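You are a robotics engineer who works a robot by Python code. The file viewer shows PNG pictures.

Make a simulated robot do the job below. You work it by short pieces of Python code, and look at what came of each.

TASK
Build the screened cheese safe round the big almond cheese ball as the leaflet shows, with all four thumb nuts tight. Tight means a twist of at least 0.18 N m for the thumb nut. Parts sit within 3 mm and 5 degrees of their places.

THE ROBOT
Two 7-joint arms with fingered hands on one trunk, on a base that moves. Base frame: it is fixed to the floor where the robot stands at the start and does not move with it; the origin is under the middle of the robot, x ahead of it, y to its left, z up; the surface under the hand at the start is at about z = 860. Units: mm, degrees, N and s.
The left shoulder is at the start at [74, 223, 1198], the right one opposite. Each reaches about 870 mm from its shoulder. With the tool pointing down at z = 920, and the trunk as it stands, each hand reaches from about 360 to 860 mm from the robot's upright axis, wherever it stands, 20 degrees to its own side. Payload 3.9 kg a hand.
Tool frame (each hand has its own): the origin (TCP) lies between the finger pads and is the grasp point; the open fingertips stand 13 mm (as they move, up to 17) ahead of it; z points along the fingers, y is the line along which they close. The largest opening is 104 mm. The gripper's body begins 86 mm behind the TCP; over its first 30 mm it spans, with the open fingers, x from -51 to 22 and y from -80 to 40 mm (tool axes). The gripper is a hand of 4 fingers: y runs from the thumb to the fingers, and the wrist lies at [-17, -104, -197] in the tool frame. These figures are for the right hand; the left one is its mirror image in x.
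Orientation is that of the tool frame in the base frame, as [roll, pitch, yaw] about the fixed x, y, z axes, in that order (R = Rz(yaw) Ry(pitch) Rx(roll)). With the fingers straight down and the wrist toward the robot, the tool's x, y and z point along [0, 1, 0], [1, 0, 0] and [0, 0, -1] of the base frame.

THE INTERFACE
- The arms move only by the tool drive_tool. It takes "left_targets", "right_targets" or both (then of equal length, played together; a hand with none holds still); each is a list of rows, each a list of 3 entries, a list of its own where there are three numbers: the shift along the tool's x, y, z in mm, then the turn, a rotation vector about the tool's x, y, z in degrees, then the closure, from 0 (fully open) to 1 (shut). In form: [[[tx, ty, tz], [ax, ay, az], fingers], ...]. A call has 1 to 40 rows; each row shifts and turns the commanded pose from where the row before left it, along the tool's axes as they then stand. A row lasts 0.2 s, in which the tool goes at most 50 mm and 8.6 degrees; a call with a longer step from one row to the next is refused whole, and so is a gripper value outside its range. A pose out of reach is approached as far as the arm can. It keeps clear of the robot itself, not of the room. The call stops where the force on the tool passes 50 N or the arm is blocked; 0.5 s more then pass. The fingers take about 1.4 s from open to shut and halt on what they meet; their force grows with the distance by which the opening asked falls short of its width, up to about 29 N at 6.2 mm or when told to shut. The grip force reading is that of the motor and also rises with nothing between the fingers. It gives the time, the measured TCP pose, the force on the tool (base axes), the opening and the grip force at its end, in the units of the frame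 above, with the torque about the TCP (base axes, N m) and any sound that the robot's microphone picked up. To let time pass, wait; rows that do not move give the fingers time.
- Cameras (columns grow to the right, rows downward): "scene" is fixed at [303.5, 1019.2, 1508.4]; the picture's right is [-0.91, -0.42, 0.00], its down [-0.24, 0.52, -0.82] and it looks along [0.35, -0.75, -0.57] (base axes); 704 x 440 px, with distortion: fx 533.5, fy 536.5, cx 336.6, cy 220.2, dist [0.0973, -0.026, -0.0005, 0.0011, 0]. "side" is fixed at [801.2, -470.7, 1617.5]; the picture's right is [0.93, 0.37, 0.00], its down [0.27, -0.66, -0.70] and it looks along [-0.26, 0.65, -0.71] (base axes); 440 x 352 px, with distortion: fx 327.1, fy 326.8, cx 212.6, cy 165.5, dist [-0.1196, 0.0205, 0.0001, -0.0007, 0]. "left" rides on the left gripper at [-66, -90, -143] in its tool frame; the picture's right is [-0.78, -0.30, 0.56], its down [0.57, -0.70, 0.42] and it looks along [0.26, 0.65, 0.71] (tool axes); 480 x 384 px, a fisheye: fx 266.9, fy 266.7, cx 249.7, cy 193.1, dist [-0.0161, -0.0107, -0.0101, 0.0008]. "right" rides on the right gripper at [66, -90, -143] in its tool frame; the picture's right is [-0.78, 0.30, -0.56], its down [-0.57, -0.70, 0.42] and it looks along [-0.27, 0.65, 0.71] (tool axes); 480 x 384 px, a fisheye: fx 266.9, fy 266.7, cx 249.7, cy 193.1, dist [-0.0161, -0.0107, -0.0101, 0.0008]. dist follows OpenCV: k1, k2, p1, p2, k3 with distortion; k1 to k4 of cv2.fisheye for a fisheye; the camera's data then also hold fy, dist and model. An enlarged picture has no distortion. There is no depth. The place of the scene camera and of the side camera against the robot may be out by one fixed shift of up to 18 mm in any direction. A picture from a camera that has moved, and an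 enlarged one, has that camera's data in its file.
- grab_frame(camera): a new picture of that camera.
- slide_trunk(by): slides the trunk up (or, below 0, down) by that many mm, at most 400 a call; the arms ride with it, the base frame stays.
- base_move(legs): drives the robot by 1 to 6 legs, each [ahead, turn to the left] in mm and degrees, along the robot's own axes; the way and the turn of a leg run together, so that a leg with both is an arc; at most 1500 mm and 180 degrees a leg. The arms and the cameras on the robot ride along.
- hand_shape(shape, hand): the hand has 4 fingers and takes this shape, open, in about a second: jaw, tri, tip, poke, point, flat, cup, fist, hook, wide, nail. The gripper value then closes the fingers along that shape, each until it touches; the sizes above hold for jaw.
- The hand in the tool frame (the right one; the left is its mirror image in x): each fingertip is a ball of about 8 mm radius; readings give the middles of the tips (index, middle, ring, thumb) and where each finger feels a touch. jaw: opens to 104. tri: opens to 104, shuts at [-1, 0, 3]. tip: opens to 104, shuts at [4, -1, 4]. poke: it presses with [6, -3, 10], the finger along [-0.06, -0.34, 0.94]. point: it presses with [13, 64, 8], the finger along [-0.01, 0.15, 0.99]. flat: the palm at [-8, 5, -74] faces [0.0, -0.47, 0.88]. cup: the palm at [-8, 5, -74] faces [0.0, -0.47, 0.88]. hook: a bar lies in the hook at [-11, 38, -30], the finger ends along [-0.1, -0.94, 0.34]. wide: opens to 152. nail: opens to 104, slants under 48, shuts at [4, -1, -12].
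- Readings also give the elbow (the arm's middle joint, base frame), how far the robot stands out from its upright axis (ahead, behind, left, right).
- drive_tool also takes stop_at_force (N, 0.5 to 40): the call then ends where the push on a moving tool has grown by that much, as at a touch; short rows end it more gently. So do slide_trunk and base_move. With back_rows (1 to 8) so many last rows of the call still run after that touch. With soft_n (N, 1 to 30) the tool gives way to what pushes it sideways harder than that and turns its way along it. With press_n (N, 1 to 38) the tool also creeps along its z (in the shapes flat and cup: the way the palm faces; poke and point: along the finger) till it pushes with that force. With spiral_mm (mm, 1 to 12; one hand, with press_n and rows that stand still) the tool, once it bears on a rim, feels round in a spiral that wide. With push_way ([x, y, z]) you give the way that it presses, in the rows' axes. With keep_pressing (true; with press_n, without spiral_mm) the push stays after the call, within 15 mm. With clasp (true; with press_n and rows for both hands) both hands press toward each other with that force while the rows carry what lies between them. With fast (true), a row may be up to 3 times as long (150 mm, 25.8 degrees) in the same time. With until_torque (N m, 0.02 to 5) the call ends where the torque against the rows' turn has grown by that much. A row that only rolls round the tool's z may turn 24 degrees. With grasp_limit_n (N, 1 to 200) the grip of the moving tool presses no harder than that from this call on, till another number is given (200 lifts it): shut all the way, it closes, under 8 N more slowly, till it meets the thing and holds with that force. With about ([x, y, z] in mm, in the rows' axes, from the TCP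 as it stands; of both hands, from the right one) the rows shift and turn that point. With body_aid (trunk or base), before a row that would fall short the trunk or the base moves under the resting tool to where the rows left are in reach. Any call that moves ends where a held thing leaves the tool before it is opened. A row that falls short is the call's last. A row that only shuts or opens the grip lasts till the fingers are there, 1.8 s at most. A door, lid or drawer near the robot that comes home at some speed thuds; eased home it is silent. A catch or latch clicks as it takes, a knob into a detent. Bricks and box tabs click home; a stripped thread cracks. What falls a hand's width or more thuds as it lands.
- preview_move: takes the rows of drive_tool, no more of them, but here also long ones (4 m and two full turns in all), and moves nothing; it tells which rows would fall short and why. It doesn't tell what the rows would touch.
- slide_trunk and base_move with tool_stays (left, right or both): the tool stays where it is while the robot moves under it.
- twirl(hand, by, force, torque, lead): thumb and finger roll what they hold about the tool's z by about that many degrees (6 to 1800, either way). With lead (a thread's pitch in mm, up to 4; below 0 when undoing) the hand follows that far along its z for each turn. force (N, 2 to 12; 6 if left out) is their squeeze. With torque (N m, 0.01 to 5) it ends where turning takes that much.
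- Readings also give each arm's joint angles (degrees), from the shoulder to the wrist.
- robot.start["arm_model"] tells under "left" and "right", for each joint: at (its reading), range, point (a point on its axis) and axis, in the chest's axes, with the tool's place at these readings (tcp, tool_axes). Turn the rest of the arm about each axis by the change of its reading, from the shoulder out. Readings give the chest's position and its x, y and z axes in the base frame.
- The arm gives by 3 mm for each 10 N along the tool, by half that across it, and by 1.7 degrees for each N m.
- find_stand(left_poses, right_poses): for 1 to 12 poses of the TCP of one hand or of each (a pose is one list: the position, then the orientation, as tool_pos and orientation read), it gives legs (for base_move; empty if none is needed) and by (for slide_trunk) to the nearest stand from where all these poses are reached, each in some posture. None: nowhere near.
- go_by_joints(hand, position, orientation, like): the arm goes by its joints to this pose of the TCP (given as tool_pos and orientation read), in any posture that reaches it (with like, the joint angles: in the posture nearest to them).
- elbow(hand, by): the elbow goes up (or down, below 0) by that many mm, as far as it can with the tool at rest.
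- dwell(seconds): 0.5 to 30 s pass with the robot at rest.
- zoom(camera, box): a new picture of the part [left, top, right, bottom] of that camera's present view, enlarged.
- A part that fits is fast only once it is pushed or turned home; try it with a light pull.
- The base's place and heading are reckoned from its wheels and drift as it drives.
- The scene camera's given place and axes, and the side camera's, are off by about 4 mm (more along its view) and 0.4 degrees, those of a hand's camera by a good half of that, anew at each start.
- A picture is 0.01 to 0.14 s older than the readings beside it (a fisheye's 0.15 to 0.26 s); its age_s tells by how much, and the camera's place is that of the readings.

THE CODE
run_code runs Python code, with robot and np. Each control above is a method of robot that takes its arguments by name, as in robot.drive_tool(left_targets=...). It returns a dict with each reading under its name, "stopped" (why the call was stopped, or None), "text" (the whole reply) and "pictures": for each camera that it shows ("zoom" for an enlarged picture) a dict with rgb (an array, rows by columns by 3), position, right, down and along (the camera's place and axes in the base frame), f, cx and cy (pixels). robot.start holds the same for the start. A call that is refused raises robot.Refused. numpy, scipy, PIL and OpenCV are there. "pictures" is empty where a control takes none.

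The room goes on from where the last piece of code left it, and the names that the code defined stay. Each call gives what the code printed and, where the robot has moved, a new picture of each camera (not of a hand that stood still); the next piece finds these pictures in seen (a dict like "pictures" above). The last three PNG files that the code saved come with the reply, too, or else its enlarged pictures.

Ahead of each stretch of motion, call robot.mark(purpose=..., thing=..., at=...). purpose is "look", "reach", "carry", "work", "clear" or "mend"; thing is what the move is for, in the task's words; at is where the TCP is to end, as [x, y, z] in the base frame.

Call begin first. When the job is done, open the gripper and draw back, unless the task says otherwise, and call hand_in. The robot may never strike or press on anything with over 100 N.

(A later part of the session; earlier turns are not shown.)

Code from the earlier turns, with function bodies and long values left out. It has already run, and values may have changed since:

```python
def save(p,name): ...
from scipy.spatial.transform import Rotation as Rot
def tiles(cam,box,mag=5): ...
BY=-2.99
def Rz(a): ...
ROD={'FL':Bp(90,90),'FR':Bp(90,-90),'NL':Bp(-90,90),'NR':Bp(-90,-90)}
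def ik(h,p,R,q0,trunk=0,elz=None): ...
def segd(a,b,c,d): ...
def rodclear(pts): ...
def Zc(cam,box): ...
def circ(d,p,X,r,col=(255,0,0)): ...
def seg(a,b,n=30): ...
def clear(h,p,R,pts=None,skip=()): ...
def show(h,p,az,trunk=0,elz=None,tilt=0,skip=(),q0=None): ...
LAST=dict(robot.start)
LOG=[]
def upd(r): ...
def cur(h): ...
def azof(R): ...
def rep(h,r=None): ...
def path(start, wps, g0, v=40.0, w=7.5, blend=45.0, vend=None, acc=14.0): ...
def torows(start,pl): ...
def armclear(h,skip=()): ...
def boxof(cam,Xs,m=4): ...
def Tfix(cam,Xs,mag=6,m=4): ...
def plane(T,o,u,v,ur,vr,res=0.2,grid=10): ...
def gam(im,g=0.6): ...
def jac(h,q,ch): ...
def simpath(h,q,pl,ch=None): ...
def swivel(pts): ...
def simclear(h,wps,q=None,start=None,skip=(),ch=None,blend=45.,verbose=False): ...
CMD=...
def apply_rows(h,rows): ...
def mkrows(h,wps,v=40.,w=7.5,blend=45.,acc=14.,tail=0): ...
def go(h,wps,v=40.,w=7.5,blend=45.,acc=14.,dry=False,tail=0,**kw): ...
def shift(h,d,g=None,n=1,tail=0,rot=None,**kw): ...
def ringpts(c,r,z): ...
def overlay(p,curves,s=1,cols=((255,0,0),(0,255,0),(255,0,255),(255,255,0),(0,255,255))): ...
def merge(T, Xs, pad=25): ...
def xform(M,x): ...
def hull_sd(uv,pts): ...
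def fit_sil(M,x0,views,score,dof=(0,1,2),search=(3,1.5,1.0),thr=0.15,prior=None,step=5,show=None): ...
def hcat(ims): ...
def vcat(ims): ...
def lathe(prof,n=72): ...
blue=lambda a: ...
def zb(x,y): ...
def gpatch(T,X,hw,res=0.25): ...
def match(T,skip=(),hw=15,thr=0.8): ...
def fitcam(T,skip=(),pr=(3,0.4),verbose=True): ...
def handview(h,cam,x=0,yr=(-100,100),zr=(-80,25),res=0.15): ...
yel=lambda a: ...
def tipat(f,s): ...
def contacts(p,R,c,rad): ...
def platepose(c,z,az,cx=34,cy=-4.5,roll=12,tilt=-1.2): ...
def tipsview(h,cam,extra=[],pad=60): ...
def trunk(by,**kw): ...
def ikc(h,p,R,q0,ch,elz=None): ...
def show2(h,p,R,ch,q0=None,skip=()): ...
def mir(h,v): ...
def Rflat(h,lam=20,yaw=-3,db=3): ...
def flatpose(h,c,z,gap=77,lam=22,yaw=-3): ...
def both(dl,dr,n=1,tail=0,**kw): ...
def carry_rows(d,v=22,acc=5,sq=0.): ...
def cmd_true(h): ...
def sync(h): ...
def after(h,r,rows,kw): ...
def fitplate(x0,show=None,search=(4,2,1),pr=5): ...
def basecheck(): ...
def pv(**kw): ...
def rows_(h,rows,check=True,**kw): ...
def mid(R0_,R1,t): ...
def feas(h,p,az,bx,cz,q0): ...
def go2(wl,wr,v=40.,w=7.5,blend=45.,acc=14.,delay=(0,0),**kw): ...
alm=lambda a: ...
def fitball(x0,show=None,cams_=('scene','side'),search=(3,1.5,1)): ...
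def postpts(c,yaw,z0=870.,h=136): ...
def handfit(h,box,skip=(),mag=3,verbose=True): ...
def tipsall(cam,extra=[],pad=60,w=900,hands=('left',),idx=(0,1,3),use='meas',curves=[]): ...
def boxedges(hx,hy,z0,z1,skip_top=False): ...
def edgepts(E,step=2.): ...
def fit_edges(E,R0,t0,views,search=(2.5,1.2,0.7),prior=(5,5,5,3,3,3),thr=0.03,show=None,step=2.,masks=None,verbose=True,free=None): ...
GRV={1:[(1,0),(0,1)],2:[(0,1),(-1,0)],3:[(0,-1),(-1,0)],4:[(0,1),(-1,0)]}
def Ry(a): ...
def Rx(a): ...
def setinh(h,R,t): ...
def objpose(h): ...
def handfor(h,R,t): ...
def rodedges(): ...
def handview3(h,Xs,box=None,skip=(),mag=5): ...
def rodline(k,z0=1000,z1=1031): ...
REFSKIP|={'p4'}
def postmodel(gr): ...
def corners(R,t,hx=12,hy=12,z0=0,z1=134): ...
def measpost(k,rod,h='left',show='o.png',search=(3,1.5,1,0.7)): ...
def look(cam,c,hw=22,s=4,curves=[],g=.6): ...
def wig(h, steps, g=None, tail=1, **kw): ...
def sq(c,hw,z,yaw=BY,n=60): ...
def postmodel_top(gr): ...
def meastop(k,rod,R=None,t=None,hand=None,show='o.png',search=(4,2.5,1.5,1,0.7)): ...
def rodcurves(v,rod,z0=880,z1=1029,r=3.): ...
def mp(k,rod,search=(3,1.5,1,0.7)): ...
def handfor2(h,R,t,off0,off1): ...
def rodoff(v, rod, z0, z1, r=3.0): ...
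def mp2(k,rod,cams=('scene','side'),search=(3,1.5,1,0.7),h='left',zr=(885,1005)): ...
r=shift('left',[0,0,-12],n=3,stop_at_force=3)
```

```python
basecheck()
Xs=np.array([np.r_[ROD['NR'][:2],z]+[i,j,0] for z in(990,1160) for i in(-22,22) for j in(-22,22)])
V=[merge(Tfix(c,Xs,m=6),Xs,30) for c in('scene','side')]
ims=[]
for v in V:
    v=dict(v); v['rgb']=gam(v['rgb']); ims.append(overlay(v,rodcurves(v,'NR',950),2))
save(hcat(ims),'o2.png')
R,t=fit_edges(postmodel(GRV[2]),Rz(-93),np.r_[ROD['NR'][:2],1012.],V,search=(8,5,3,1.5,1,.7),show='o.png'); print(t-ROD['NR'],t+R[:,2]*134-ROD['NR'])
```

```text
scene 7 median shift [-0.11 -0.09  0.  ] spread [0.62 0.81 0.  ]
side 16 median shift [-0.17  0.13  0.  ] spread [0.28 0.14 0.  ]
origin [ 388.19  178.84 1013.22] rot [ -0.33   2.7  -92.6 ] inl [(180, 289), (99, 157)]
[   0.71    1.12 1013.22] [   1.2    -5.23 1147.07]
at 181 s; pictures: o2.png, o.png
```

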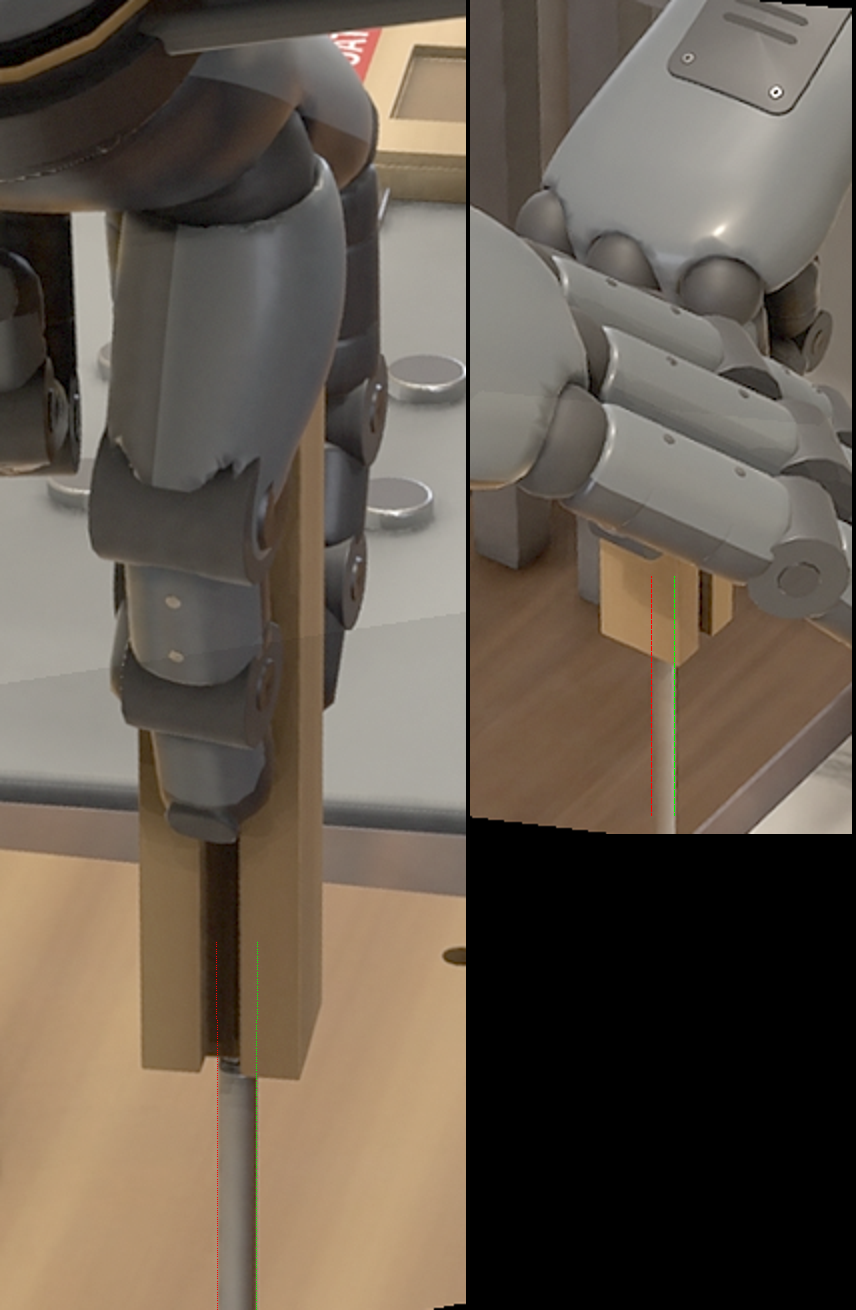

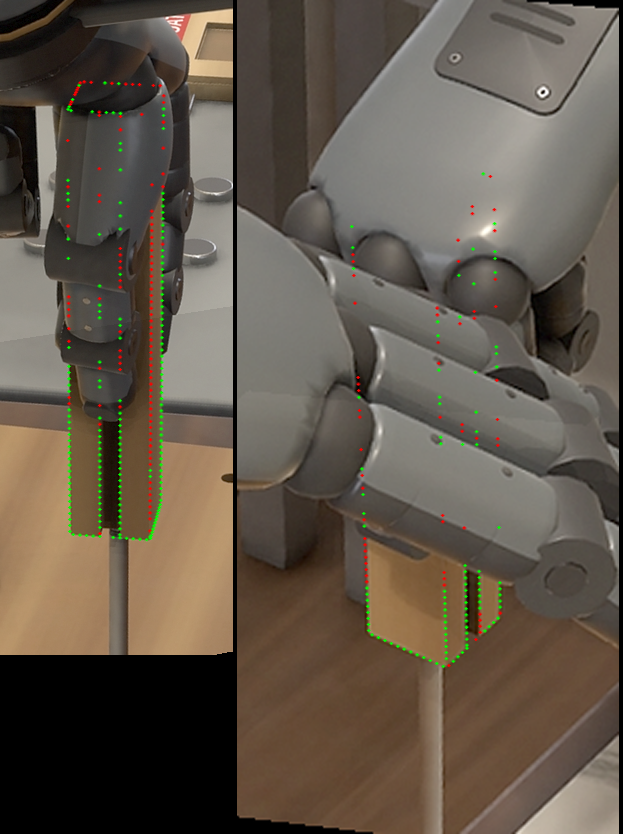

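```python
print(LAST['text'])
for l in LOG[-6:]: print(l['t'],l.get('robot x, y, heading') or [ (k,l[k]) for k in l if k.startswith('robot')],l['chest position'],[ (k,l[k]) for k in l if k.startswith('chest') and 'pos' not in k])
T=tiles('left',[200,60,480,384],3)
for hw in (25,40):
    M=match(T,skip=tuple(REFSKIP)+('mc',),hw=hw); print(len(M),[(m[0],(m[2]-m[1])[:2].round(1).tolist()) for m in M])
```

```text
t: 180.9
left_tool_pos: [388.9, 173.6, 1069.5]
left_orientation: [-179.8, 1.9, -3.1]
left_force: [-3.7, 0.8, -0.4]
left_torque: [0.0, 0.15, -0.02]
left_gripper_width: 16.4
left_gripper_force: 11.5
left_shape: tri
left_fingertips: [[-8.1, 14.0, 2.7], [10.6, 13.7, 3.1], [30.0, -4.3, -63.6], [-1.8, -16.9, 3.5]]
left_touch: [[-8.0, 7.7, 2.5], [10.2, 8.8, 3.1], -, [-2.6, -14.2, 0.5]]
left_joint angles: [39.8, 85.2, -44.5, 129.0, 113.7, -59.0, -48.5]
left_elbow: [145.4, 491.9, 1330.4]
right_tool_pos: [477.3, -60.9, 1189.5]
right_orientation: [-179.9, -0.2, 134.6]
right_force: [-0.3, 0.6, 0.0]
right_torque: [0.02, 0.04, 0.0]
right_gripper_width: 0.0
right_gripper_force: 0.0
right_shape: flat
right_fingertips: [[17.2, 94.8, -23.7], [-10.4, 104.7, -18.4], [-38.6, 97.2, -24.1], [40.4, 55.9, -46.7]]
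right_joint angles: [49.8, 58.3, -37.9, 129.8, 67.2, -76.0, 28.6]
right_elbow: [242.6, -427.8, 1263.6]
left joints allow a turn about the tool's z of: [160.0, -40.0]
trunk travel left (down, up): [-783.0, 157.0]
robot x, y, heading: [-36.2, -1.5, -0.3]
stands out: [622.0, 235.0, 563.0, 502.0]
chest position: [-32.2, -0.2, 1328.3]
chest axes: [[1.0, -0.0022, -0.002], [0.0022, 1.0, 0.0002], [0.002, -0.0002, 1.0]]
stops so far: 1, the hardest at 57 N
stopped in row 6 (left hand): the force on the tool passed its limit at 57 N (the readings are from after the stop); the commanded pose is now the measured one
174.5 [-36.3, -1.5, -0.3] [-35.2, 0.8, 1328.1] [('chest axes', [[1.0, -0.0017, -0.0001], [0.0017, 1.0, -0.0001], [0.0001, 0.0001, 1.0]])]
175.8 [-36.3, -1.5, -0.3] [-35.0, 0.8, 1328.1] [('chest axes', [[1.0, -0.0017, -0.0002], [0.0017, 1.0, -0.0001], [0.0002, 0.0001, 1.0]])]
177.4 [-36.3, -1.5, -0.3] [-34.8, 0.9, 1328.1] [('chest axes', [[1.0, -0.0017, -0.0005], [0.0017, 1.0, -0.0001], [0.0005, 0.0001, 1.0]])]
178.2 [-36.3, -1.5, -0.3] [-35.2, 0.7, 1328.1] [('chest axes', [[1.0, -0.0017, -0.0001], [0.0017, 1.0, 0.0], [0.0001, 0.0, 1.0]])]
179.3 [-36.3, -1.5, -0.3] [-35.1, 0.8, 1328.1] [('chest axes', [[1.0, -0.0017, -0.0002], [0.0017, 1.0, -0.0001], [0.0002, 0.0001, 1.0]])]
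180.9 [-36.2, -1.5, -0.3] [-32.2, -0.2, 1328.3] [('chest axes', [[1.0, -0.0022, -0.002], [0.0022, 1.0, 0.0002], [0.002, -0.0002, 1.0]])]
13 [('m', [5.4, -4.0]), ('m', [5.8, -4.1]), ('m', [5.7, -3.5]), ('m', [5.6, -4.3]), ('m', [6.2, -4.4]), ('m', [6.7, -4.6]), ('bNL', [4.3, -3.5]), ('bNR', [5.1, -4.4]), ('tNL', [7.0, -4.0]), ('pFR', [6.1, -3.3]), ('hNL', [5.6, -5.1]), ('hNR', [5.4, -7.1]), ('lNL', [5.5, -4.8])]
12 [('m', [20.2, -2.2]), ('m', [5.4, -4.0]), ('m', [5.8, -4.1]), ('m', [5.7, -3.5]), ('m', [5.6, -4.3]), ('m', [6.2, -4.4]), ('m', [6.7, -4.6]), ('bNL', [4.3, -3.5]), ('bNR', [5.1, -4.4]), ('hNL', [5.6, -5.1]), ('hNR', [5.4, -7.1]), ('lNL', [5.5, -4.7])]
at 181 s; pictures: 1200_zoom.png, 1201_zoom.png, 1202_zoom.png
```

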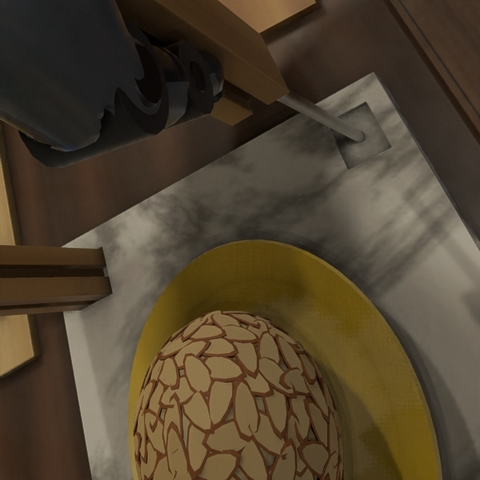

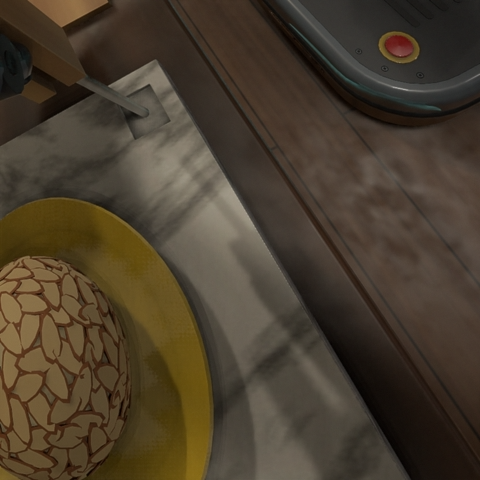

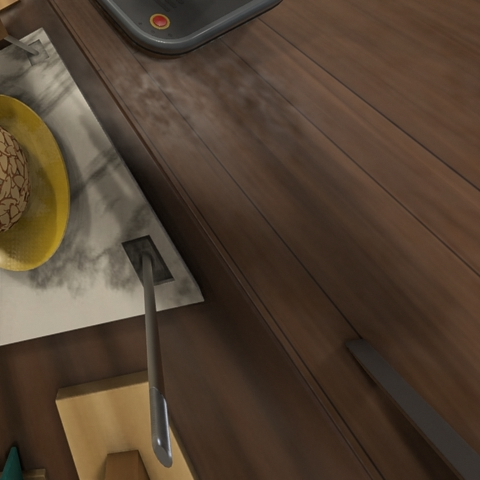

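```python
upd(robot.dwell(seconds=0.5)); rep('left'); print(sync('left'), LAST['right_tool_pos'],LAST['chest axes'])
import functools
_match=match
def match(T,skip=(),hw=22,thr=0.8): return _match(T,skip,hw,thr)
setinh('left',R,t)
R,t,V=mp2(2,'NR',zr=(885,985),search=(4,2.5,1.5,1,.7))
```

```text
left t 181.4 pos [ 386.9  173.3 1070.3] az -93.20 zax [-1.7 -0. ] F [-3.0, -0.3, 0.7] T [0.0, 0.13, 0.02] w 16.0 gf 11.4 stop None
   q [39.6, 85.2, -44.4, 128.9, 114.0, -58.8, -48.9] el [144.6, 494.9, 1331.0] chest [-35.1, 0.6, 1329.2] tips [[-7.6, 12.8, 2.9], [10.1, 12.7, 2.6], [30.0, -4.3, -63.6], [-0.8, -18.1, 3.0]]
   > left_mean force: [-2.25, -0.51, -0.05]
   > left_touch: [[-8.3, 8.1, 3.1], [9.8, 8.3, 3.2], -, [-0.8, -14.8, 0.3]]
   > right_mean force: [-0.2, 0.22, -0.09]
   > stops so far: 1, the hardest at 57 N
[ 389.3   173.5  1070.92] [474.9, -62.3, 1191.4] [[1.0, -0.0022, -0.0002], [0.0022, 1.0, 0.0002], [0.0002, -0.0002, 1.0]]
cam fit [-1.04  1.95  0.74 -0.04 -0.09 -0.04] n 13 inl 11 med 0.18
rod in hand view [-0.85 -0.53  0.  ] [0.01 0.39] 0.8
origin [ 388.24  178.98 1014.82] rot [ -0.03   1.89 -94.1 ] inl [(202, 297), (117, 176), (201, 276)]
bottom minus rod [   0.76    1.26 1014.82] top [   0.5    -3.15 1148.74]
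at 181 s; pictures: scene, side, o.png
```

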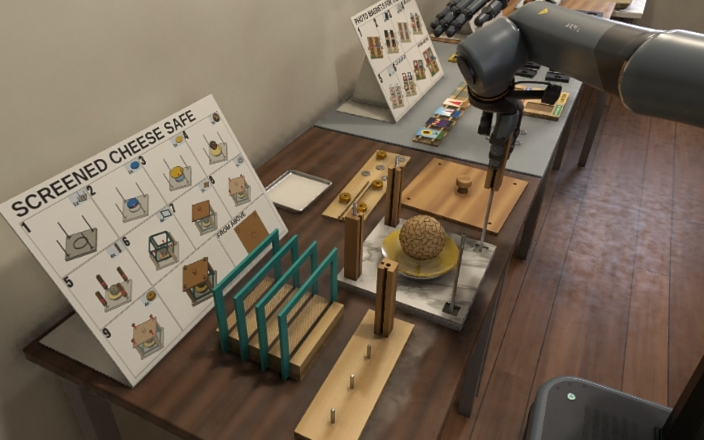

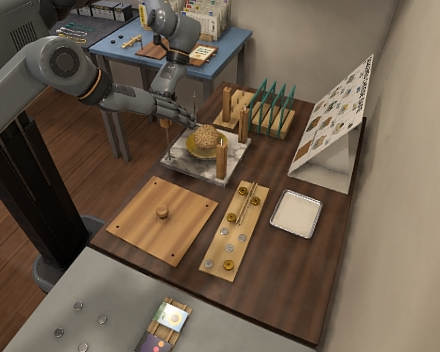

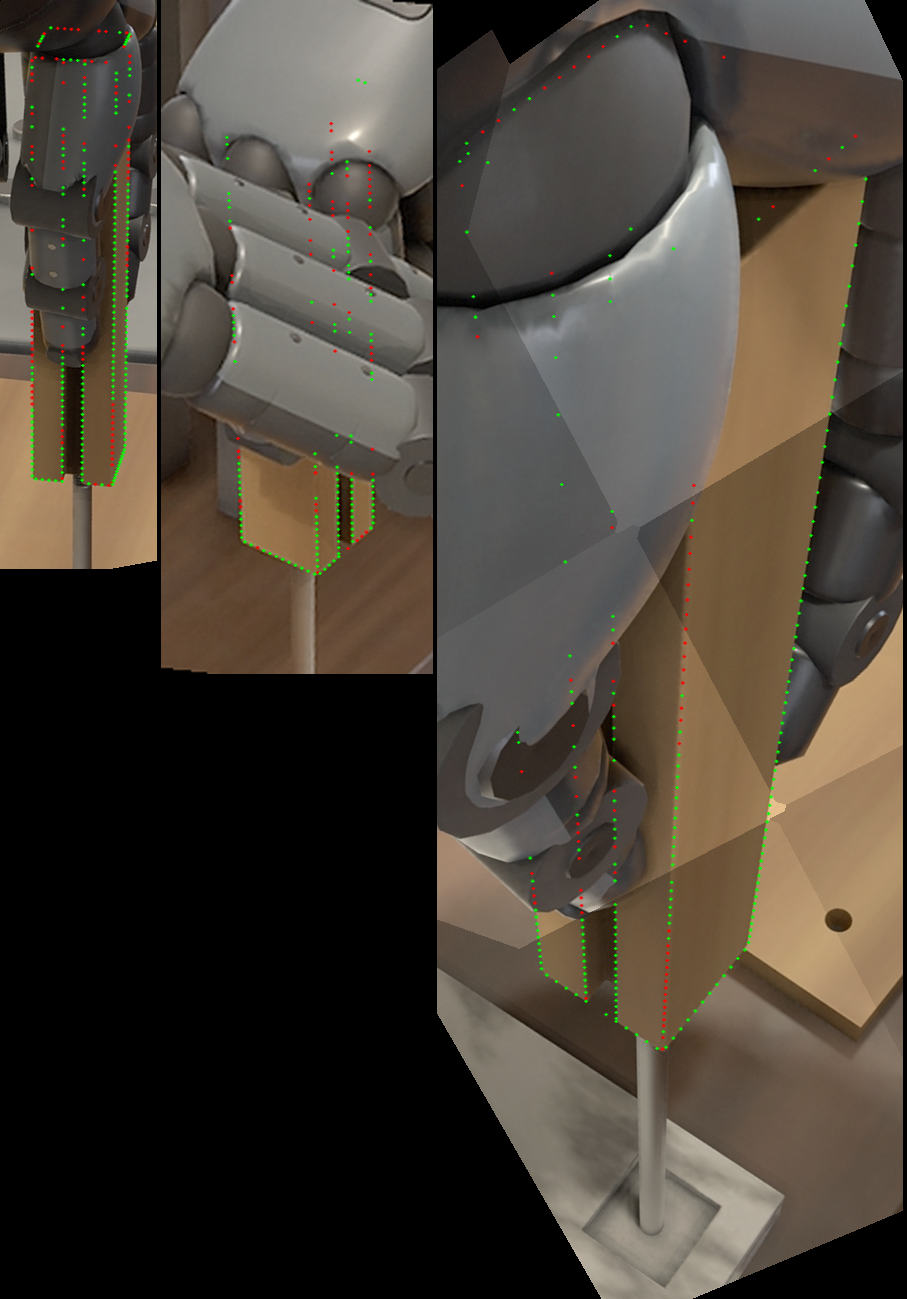

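```python
robot.mark(purpose='mend',thing='third post, stuck on the rod thread',at=[386,174,960])
wig('left',[([-1.3,0.3,0.5],[-0.9,0,0.4])]*2,tail=3)
R,t,V=mp2(2,'NR',zr=(885,985),search=(4,2.5,1.5,1,.7))
```

```text
left t 182.6 pos [ 386.3  174.2 1072.7] az -92.36 zax [-1.27 -1.65] F [-1.8, 0.4, -1.0] T [-0.03, 0.08, -0.01] w 16.1 gf 11.8 stop None
   q [38.3, 86.5, -43.4, 129.2, 115.9, -57.0, -50.4] el [140.3, 499.4, 1331.7] chest [-35.3, 1.0, 1329.2] tips [[-7.6, 12.8, 2.9], [10.1, 12.7, 2.6], [30.0, -4.3, -63.6], [-0.2, -18.2, 2.7]]
   > left_mean force: [-1.47, -0.46, -1.17]
   > left_touch: [[-7.8, 8.3, 2.9], [11.3, 7.4, 3.4], -, [0.1, -13.9, -0.2]]
   > right_mean force: [0.4, 0.61, -0.25]
   > left joints allow a turn about the tool's z of: [160.0, -40.0]
   > stops so far: 1, the hardest at 57 N
   cmd [ 386.7   174.1  1071.92] meas-cmd [-0.4   0.1   0.78]
cam fit [-0.13  2.14  1.11  0.02  0.09 -0.03] n 13 inl 10 med 0.27
rod in hand view [-0.85 -0.53  0.  ] [0.11 0.46] 0.78
origin [ 388.18  178.52 1016.23] rot [  1.05  -0.84 -93.66] inl [(218, 293), (116, 177), (229, 283)]
bottom minus rod [   0.7     0.8  1016.23] top [  -1.61    2.92 1150.2 ]
at 183 s; pictures: scene, side, o.png
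```

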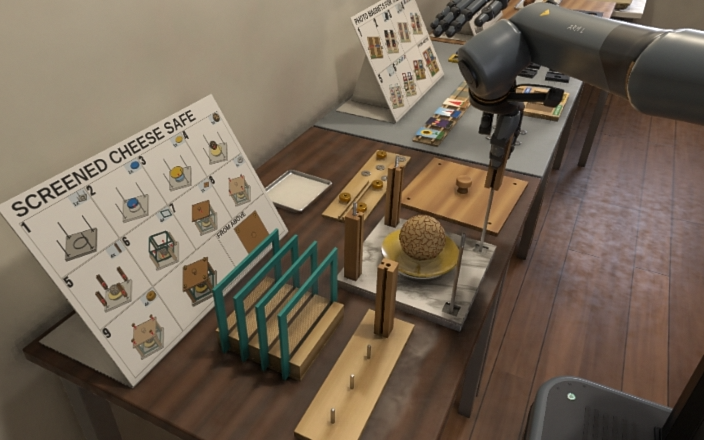

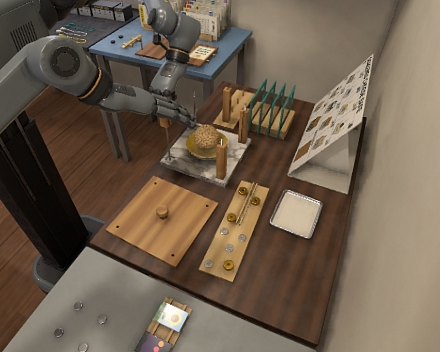

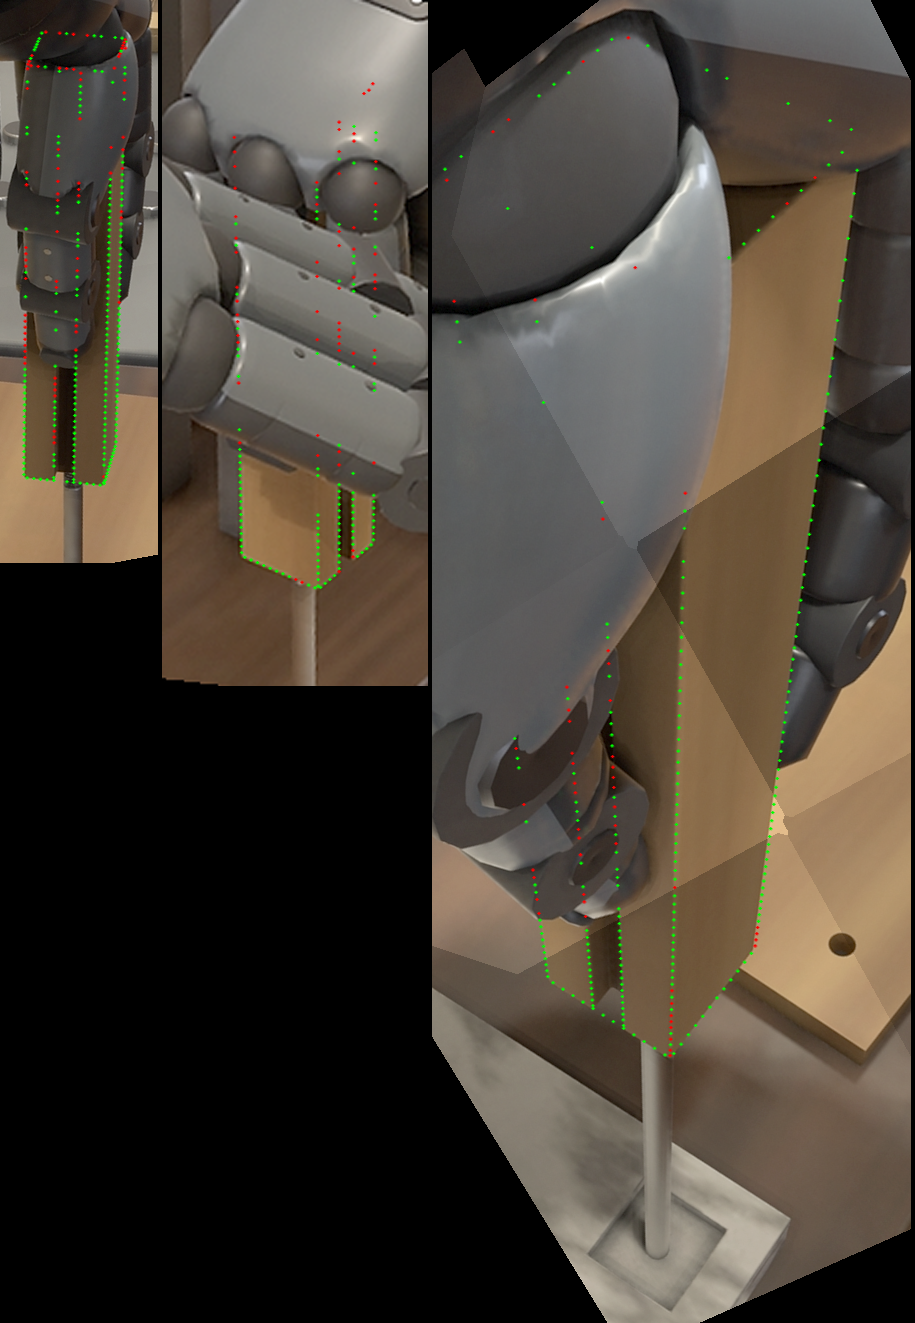

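```python
wig('left',[([0,-0.65,0],[0.35,1.25,0.2])]*2+[([0,0,0],[0,0,0])],tail=1)
r=shift('left',[0,0,-24],n=6,tail=2,stop_at_force=3)
R,t,V=mp2(2,'NR',zr=(885,965),search=(6,4,2.5,1.5,1,.7))
```

```text
left t 183.6 pos [ 386.7  173.1 1072.6] az -91.73 zax [-3.83 -0.98] F [-0.1, 0.3, -1.4] T [0.02, 0.01, -0.01] w 16.1 gf 12.6 stop None
   q [39.6, 84.8, -44.1, 128.0, 115.6, -59.4, -47.9] el [149.6, 494.7, 1328.8] chest [-35.0, 0.9, 1329.2] tips [[-7.6, 12.8, 2.9], [10.1, 12.7, 2.6], [30.0, -4.3, -63.6], [-0.2, -18.2, 2.7]]
   > left_mean force: [-0.16, -0.02, -0.54]
   > left_touch: [[-7.7, 7.0, 2.9], [10.7, 8.4, 2.5], -, [0.7, -13.7, -0.3]]
   > right_mean force: [0.04, -0.02, -0.04]
   > left joints allow a turn about the tool's z of: [160.0, -40.0]
   > stops so far: 1, the hardest at 57 N
   cmd [ 386.7   172.8  1071.92] meas-cmd [-0.    0.3   0.68]
left t 185.4 pos [ 387.3  174.2 1047.9] az -91.73 zax [-3.83 -0.98] F [0.0, -0.1, 0.0] T [0.02, 0.01, 0.03] w 16.1 gf 12.0 stop None
   q [37.9, 82.9, -46.0, 126.7, 112.7, -58.1, -49.0] el [147.7, 495.1, 1314.4] chest [-35.1, 0.9, 1329.2] tips [[-7.6, 12.8, 2.9], [10.1, 12.7, 2.6], [30.0, -4.3, -63.6], [-0.2, -18.2, 2.7]]
   > left_mean force: [-0.28, -0.18, -0.49]
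   > left_touch: [[-8.6, 6.4, 2.9], [10.7, 8.2, 2.8], -, [-0.4, -13.2, -0.9]]
   > right_mean force: [0.12, -0.06, 0.17]
   > left joints allow a turn about the tool's z of: [160.0, -50.0]
   > stops so far: 1, the hardest at 57 N
   cmd [ 386.7   172.8  1047.92] meas-cmd [ 0.6   1.4  -0.02]
cam fit [ 0.1   2.62  2.11 -0.03  0.3  -0.05] n 11 inl 9 med 0.2
rod in hand view [-0.87 -0.5   0.  ] [-0.38 -0.09] 0.825
origin [387.49 178.14 992.2 ] rot [ -1.12  -0.06 -93.16] inl [(190, 276), (147, 200), (218, 289)]
bottom minus rod [  0.01   0.42 992.2 ] top [   2.62    0.43 1126.17]
at 185 s; pictures: scene, left, side, o.png
```

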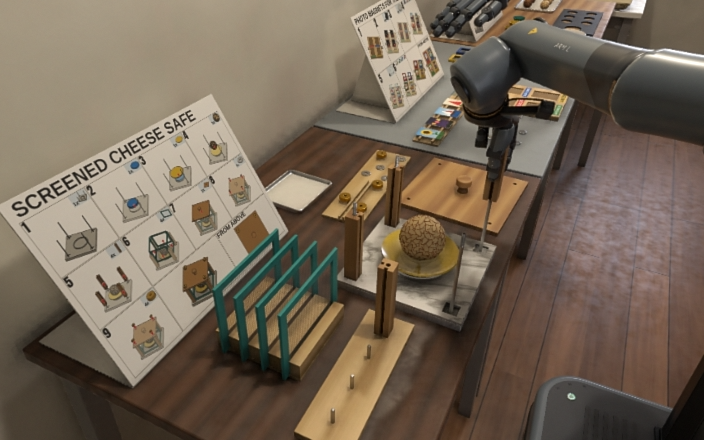

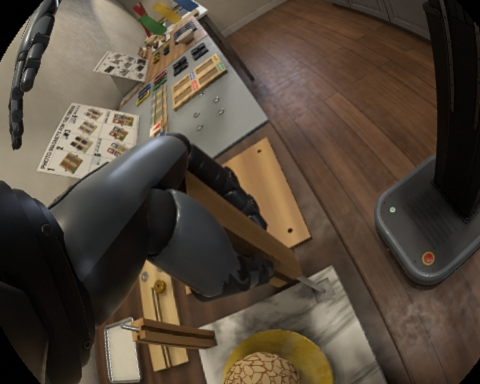

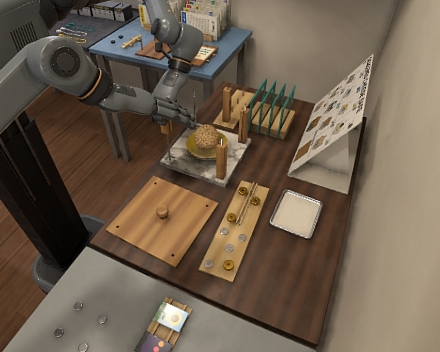

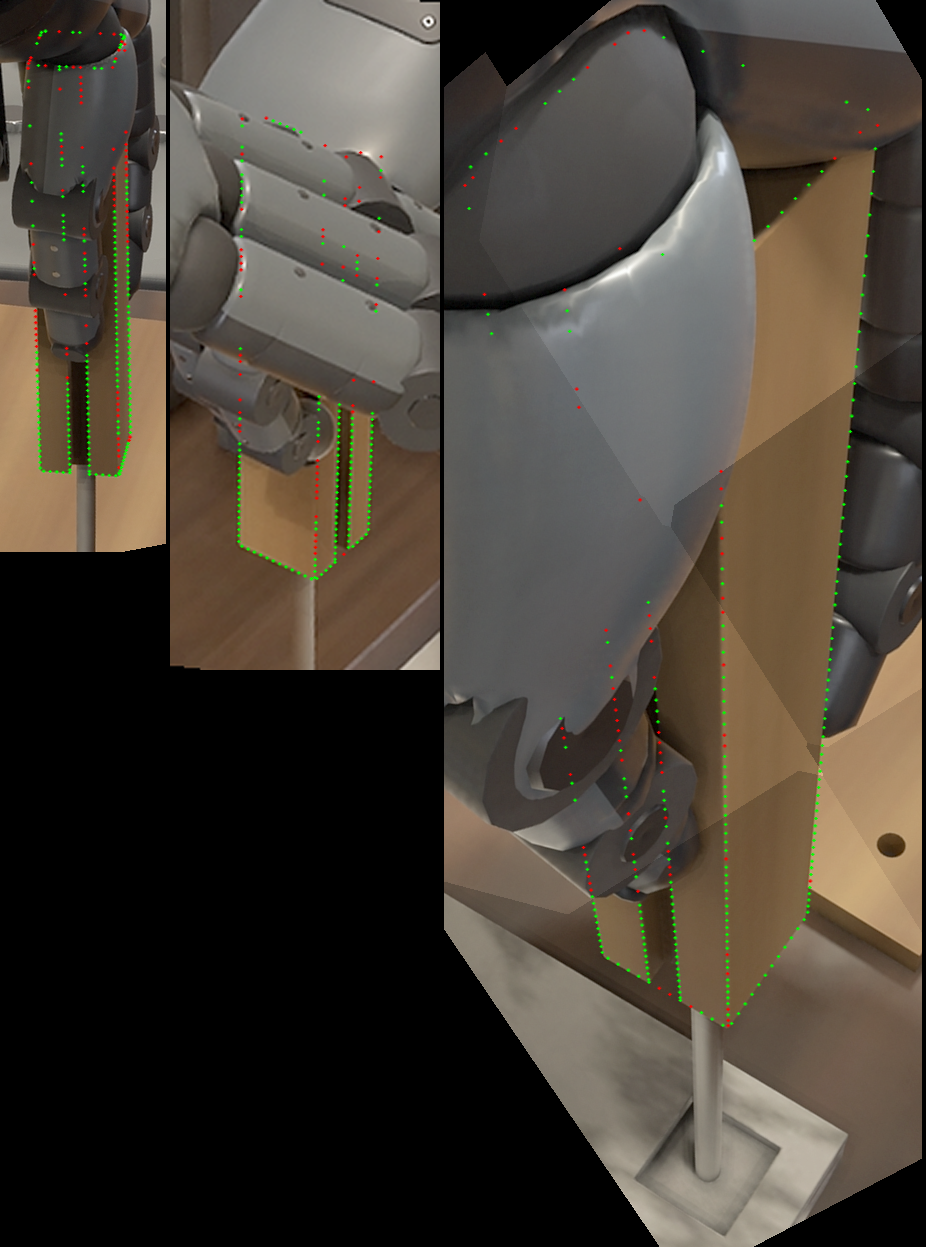

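```python
wig('left',[([-0.45,0,-5],[0,-0.55,0])]*2+[([0,0,-5],[0,0,0])]*17,tail=2,stop_at_force=4)
R,t,V=mp2(2,'NR',zr=None,search=(6,4,2.5,1.5,1,.7))
```

```text
left t 189.8 pos [386.3 173.  953.2] az -91.76 zax [-2.62 -0.72] F [1.6, -2.4, 2.6] T [0.07, 0.13, 0.02] w 15.0 gf 11.9 stop None
   q [32.2, 74.7, -54.2, 120.3, 101.3, -51.5, -53.9] el [155.0, 481.8, 1273.2] chest [-33.7, 0.4, 1333.4] tips [[-8.3, 13.0, 3.9], [10.1, 12.7, 2.6], [30.0, -4.3, -63.6], [-0.2, -18.2, 2.7]]
   > left_mean force: [2.31, -1.62, 0.93]
   > left_touch: [[-8.4, 7.4, 3.5], [11.5, 7.7, 3.0], -, [-0.1, -14.3, 0.3]]
   > right_mean force: [-0.27, -0.33, 0.26]
   > left joints allow a turn about the tool's z of: [160.0, -170.0]
   > stops so far: 1, the hardest at 57 N
   cmd [385.8  172.8  952.92] meas-cmd [0.5  0.2  0.28]
cam fit [-0.58  2.16  1.88  0.02 -0.04 -0.01] n 8 inl 8 med 0.09
origin [387.18 178.09 897.11] rot [  0.12   0.04 -92.41] inl [(194, 266), (157, 221), (222, 286)]
bottom minus rod [ -0.3    0.37 897.11] top [  -0.59    0.28 1031.11]
at 190 s; pictures: scene, left, side, o.png
```

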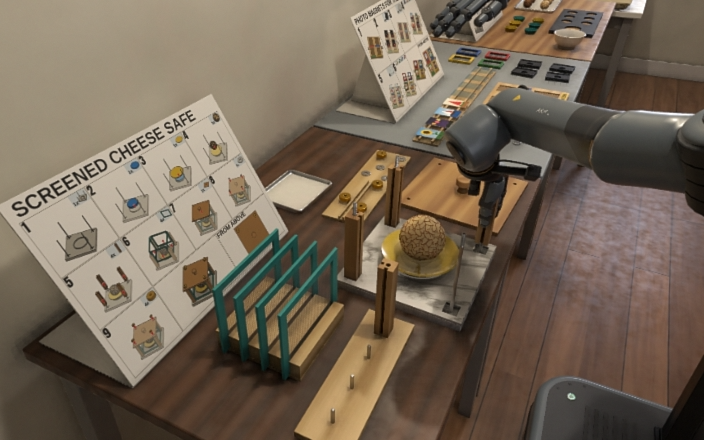

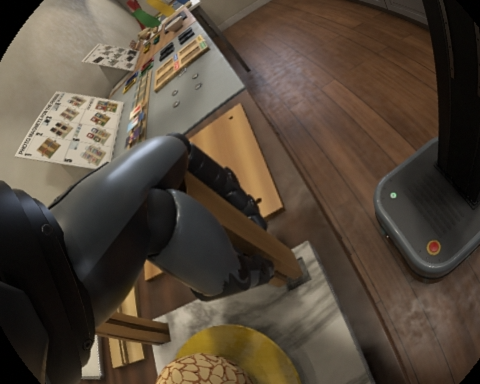

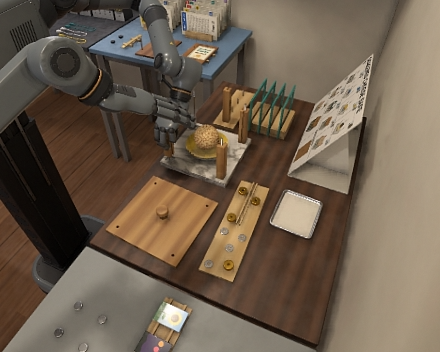

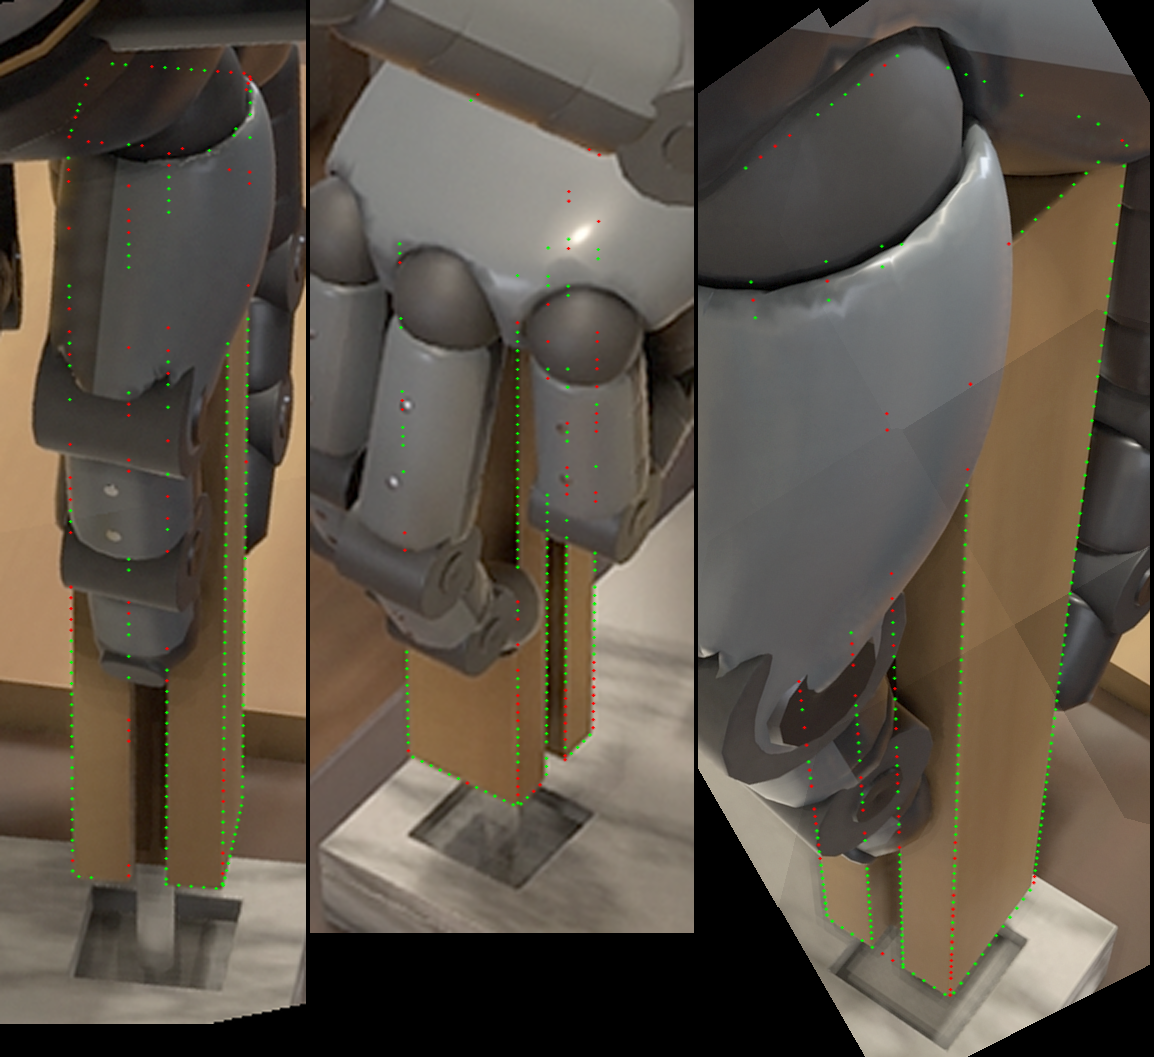

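```python
wig('left',[([0.8,-0.6,0],[0,0,-0.6])],tail=0)
rows_('left',[[[0,0,0],[0,0,0],0.73]]+[[[0,0,0],[0,0,0],0.73]]*2)
setinh('left',Rz(-93),np.r_[ROD['NR'][:2],877.])
R,t=meastop(2,'NR',Rz(-93),np.r_[ROD['NR'][:2],877.],hand='left',search=(5,3,1.5,1,.7))
```

```text
left t 190.4 pos [386.4 172.9 952.7] az -92.66 zax [-2.84 -0.77] F [0.4, -1.2, -0.4] T [0.05, 0.01, 0.02] w 15.0 gf 11.7 stop None
   q [32.5, 74.2, -54.2, 119.7, 101.7, -52.3, -54.8] el [157.8, 483.8, 1269.8] chest [-34.2, 0.6, 1333.4] tips [[-8.3, 13.0, 3.9], [10.1, 12.7, 2.6], [30.0, -4.3, -63.6], [-0.2, -18.2, 2.7]]
   > left_touch: [[-8.0, 7.6, 3.6], [10.2, 6.6, 2.9], -, [-0.1, -14.0, 1.2]]
   > left joints allow a turn about the tool's z of: [160.0, -170.0]
   > stops so far: 1, the hardest at 57 N
   cmd [386.6  172.2  952.92] meas-cmd [-0.2   0.7  -0.22]
left t 192.3 pos [387.1 173.8 953.1] az -92.56 zax [-2.73 -0.68] F [-0.3, -0.2, 0.2] T [0.03, -0.01, -0.01] w 29.0 gf 0.1 stop None
   q [32.4, 74.2, -54.1, 119.7, 101.8, -52.2, -54.9] el [157.1, 482.0, 1268.8] chest [-34.1, 0.7, 1333.4] tips [[-9.1, 21.0, 4.8], [10.8, 22.2, 3.3], [30.4, -7.1, -53.8], [-1.0, -25.0, 3.4]]
   > left_mean force: [0.04, -1.21, -0.25]
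   > right_mean force: [-0.01, -0.05, -0.14]
   > left joints allow a turn about the tool's z of: [160.0, -170.0]
   > stops so far: 1, the hardest at 57 N
   cmd [386.6  172.2  952.92] meas-cmd [0.5  1.6  0.18]
cam fit [-0.29  1.97  1.12  0.12  0.22  0.02] n 6 inl 6 med 0.07
origin [388.3  176.86 878.46] rot [  0.17   0.03 -89.  ] inl [(183, 243), (153, 210), (215, 269)]
bottom minus rod [  0.82  -0.86 878.46] top [   0.44   -0.94 1012.46]
at 192 s; pictures: scene, left, side, o.png
```

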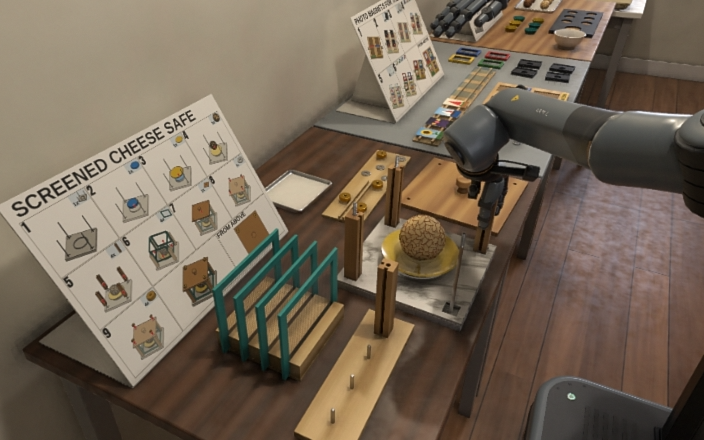

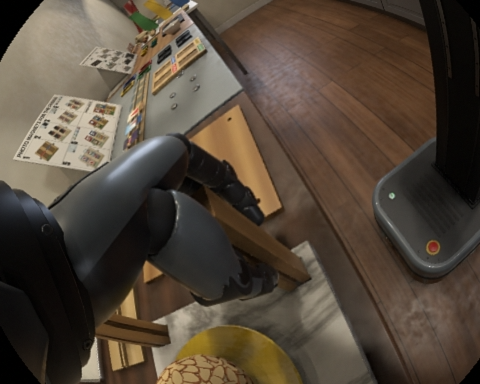

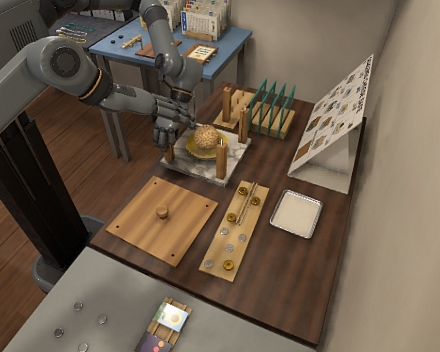

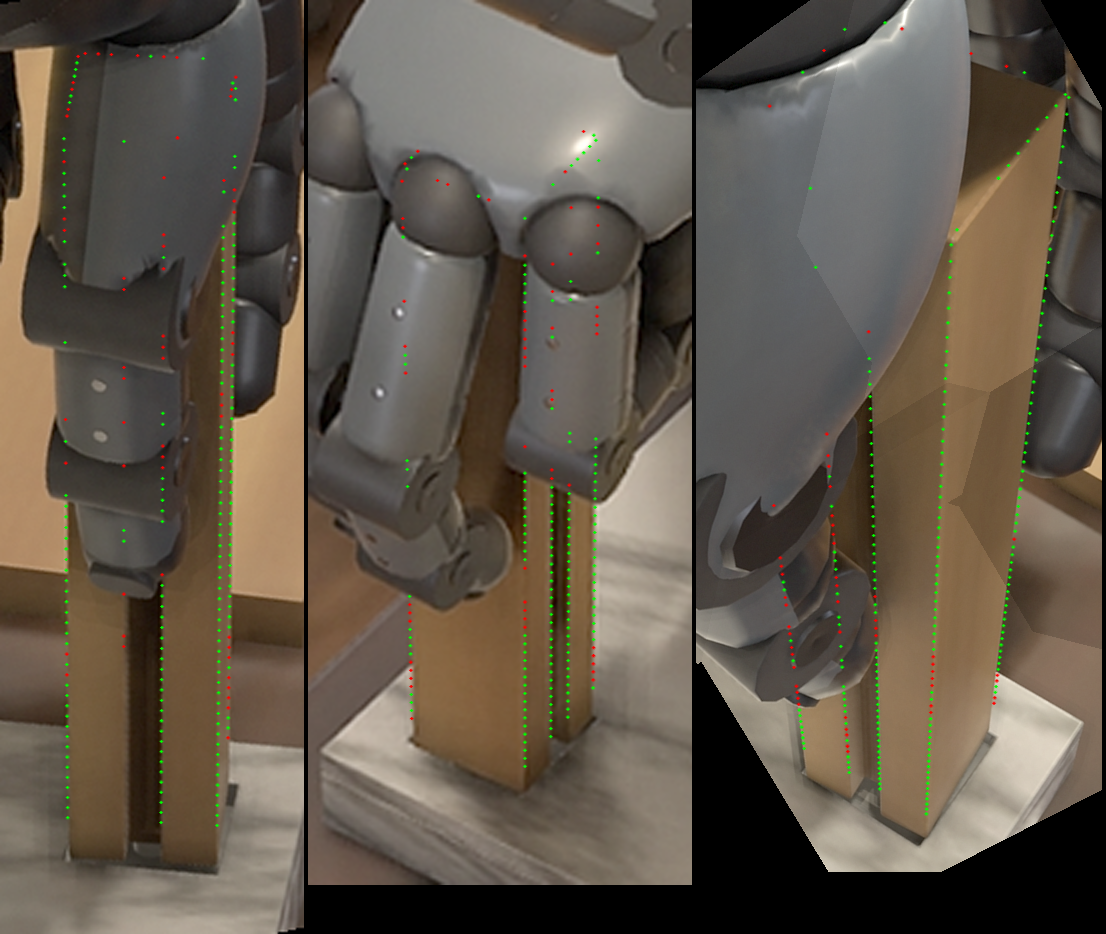

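```python
robot.mark(purpose='work',thing='third post into its recess',at=[386,173,961])
p0,R0=CMD['left']; Rg=Rot.from_rotvec(np.radians([0.3,-1.2,1.5])).as_matrix()@R0
go('left',[(np.array([386.6,172.2,965.]),Rg,0.76)],v=8,acc=6)
rows_('left',[[[0,0,0],[0,0,0],1.0]],grasp_limit_n=12)
setinh('left',R,t)
R,t,V=mp2(2,'NR',zr=None)
```

```text
left t 193.5 pos [386.1 173.  963.9] az -91.27 zax [-1.62 -0.96] F [0.1, 2.0, -1.0] T [0.0, 0.01, 0.03] w 25.0 gf 0.1 stop None
   q [32.1, 76.3, -53.2, 122.4, 101.1, -50.6, -52.7] el [151.4, 486.8, 1276.8] chest [-34.8, 0.5, 1332.6] tips [[-9.9, 20.6, 4.1], [10.3, 21.3, 4.2], [30.4, -7.1, -53.8], [0.0, -23.1, 2.7]]
   > left_touch: [-, -, -, [-0.2, -16.7, 2.7]]
   > left joints allow a turn about the tool's z of: [170.0, -170.0]
   > stops so far: 1, the hardest at 57 N
   cmd [386.6 172.2 965. ] meas-cmd [-0.5  0.8 -1.1]
left t 194.5 pos [385.5 172.2 965.3] az -91.47 zax [-1.72 -0.86] F [0.2, -3.0, -0.5] T [-0.03, 0.02, -0.02] w 15.2 gf 11.5 stop None
   q [32.0, 76.4, -53.1, 122.4, 101.2, -50.6, -52.8] el [151.4, 486.8, 1276.8] chest [-34.5, -0.3, 1333.0] tips [[-8.2, 12.2, 3.6], [10.8, 12.5, 3.8], [30.4, -7.1, -53.8], [0.0, -22.1, 3.6]]
   > left_mean force: [-0.25, 0.33, 0.2]
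   > left_touch: [[-8.2, 6.4, 4.3], [10.0, 6.1, 4.0], -, [1.1, -16.7, -0.7]]
   > right_mean force: [-0.3, -0.04, 0.02]
   > left joints allow a turn about the tool's z of: [170.0, -170.0]
   > stops so far: 1, the hardest at 57 N
   cmd [386.6 172.2 965. ] meas-cmd [-1.1  0.   0.3]
cam fit [0.38 1.62 1.42 0.07 0.01 0.02] n 8 inl 8 med 0.1
origin [388.08 178.68 877.47] rot [ -0.13   0.45 -92.94] inl [(215, 281), (171, 273), (247, 303)]
bottom minus rod [  0.61   0.96 877.47] top [   0.84   -0.11 1011.47]
at 194 s; pictures: scene, left, side, o.png
```

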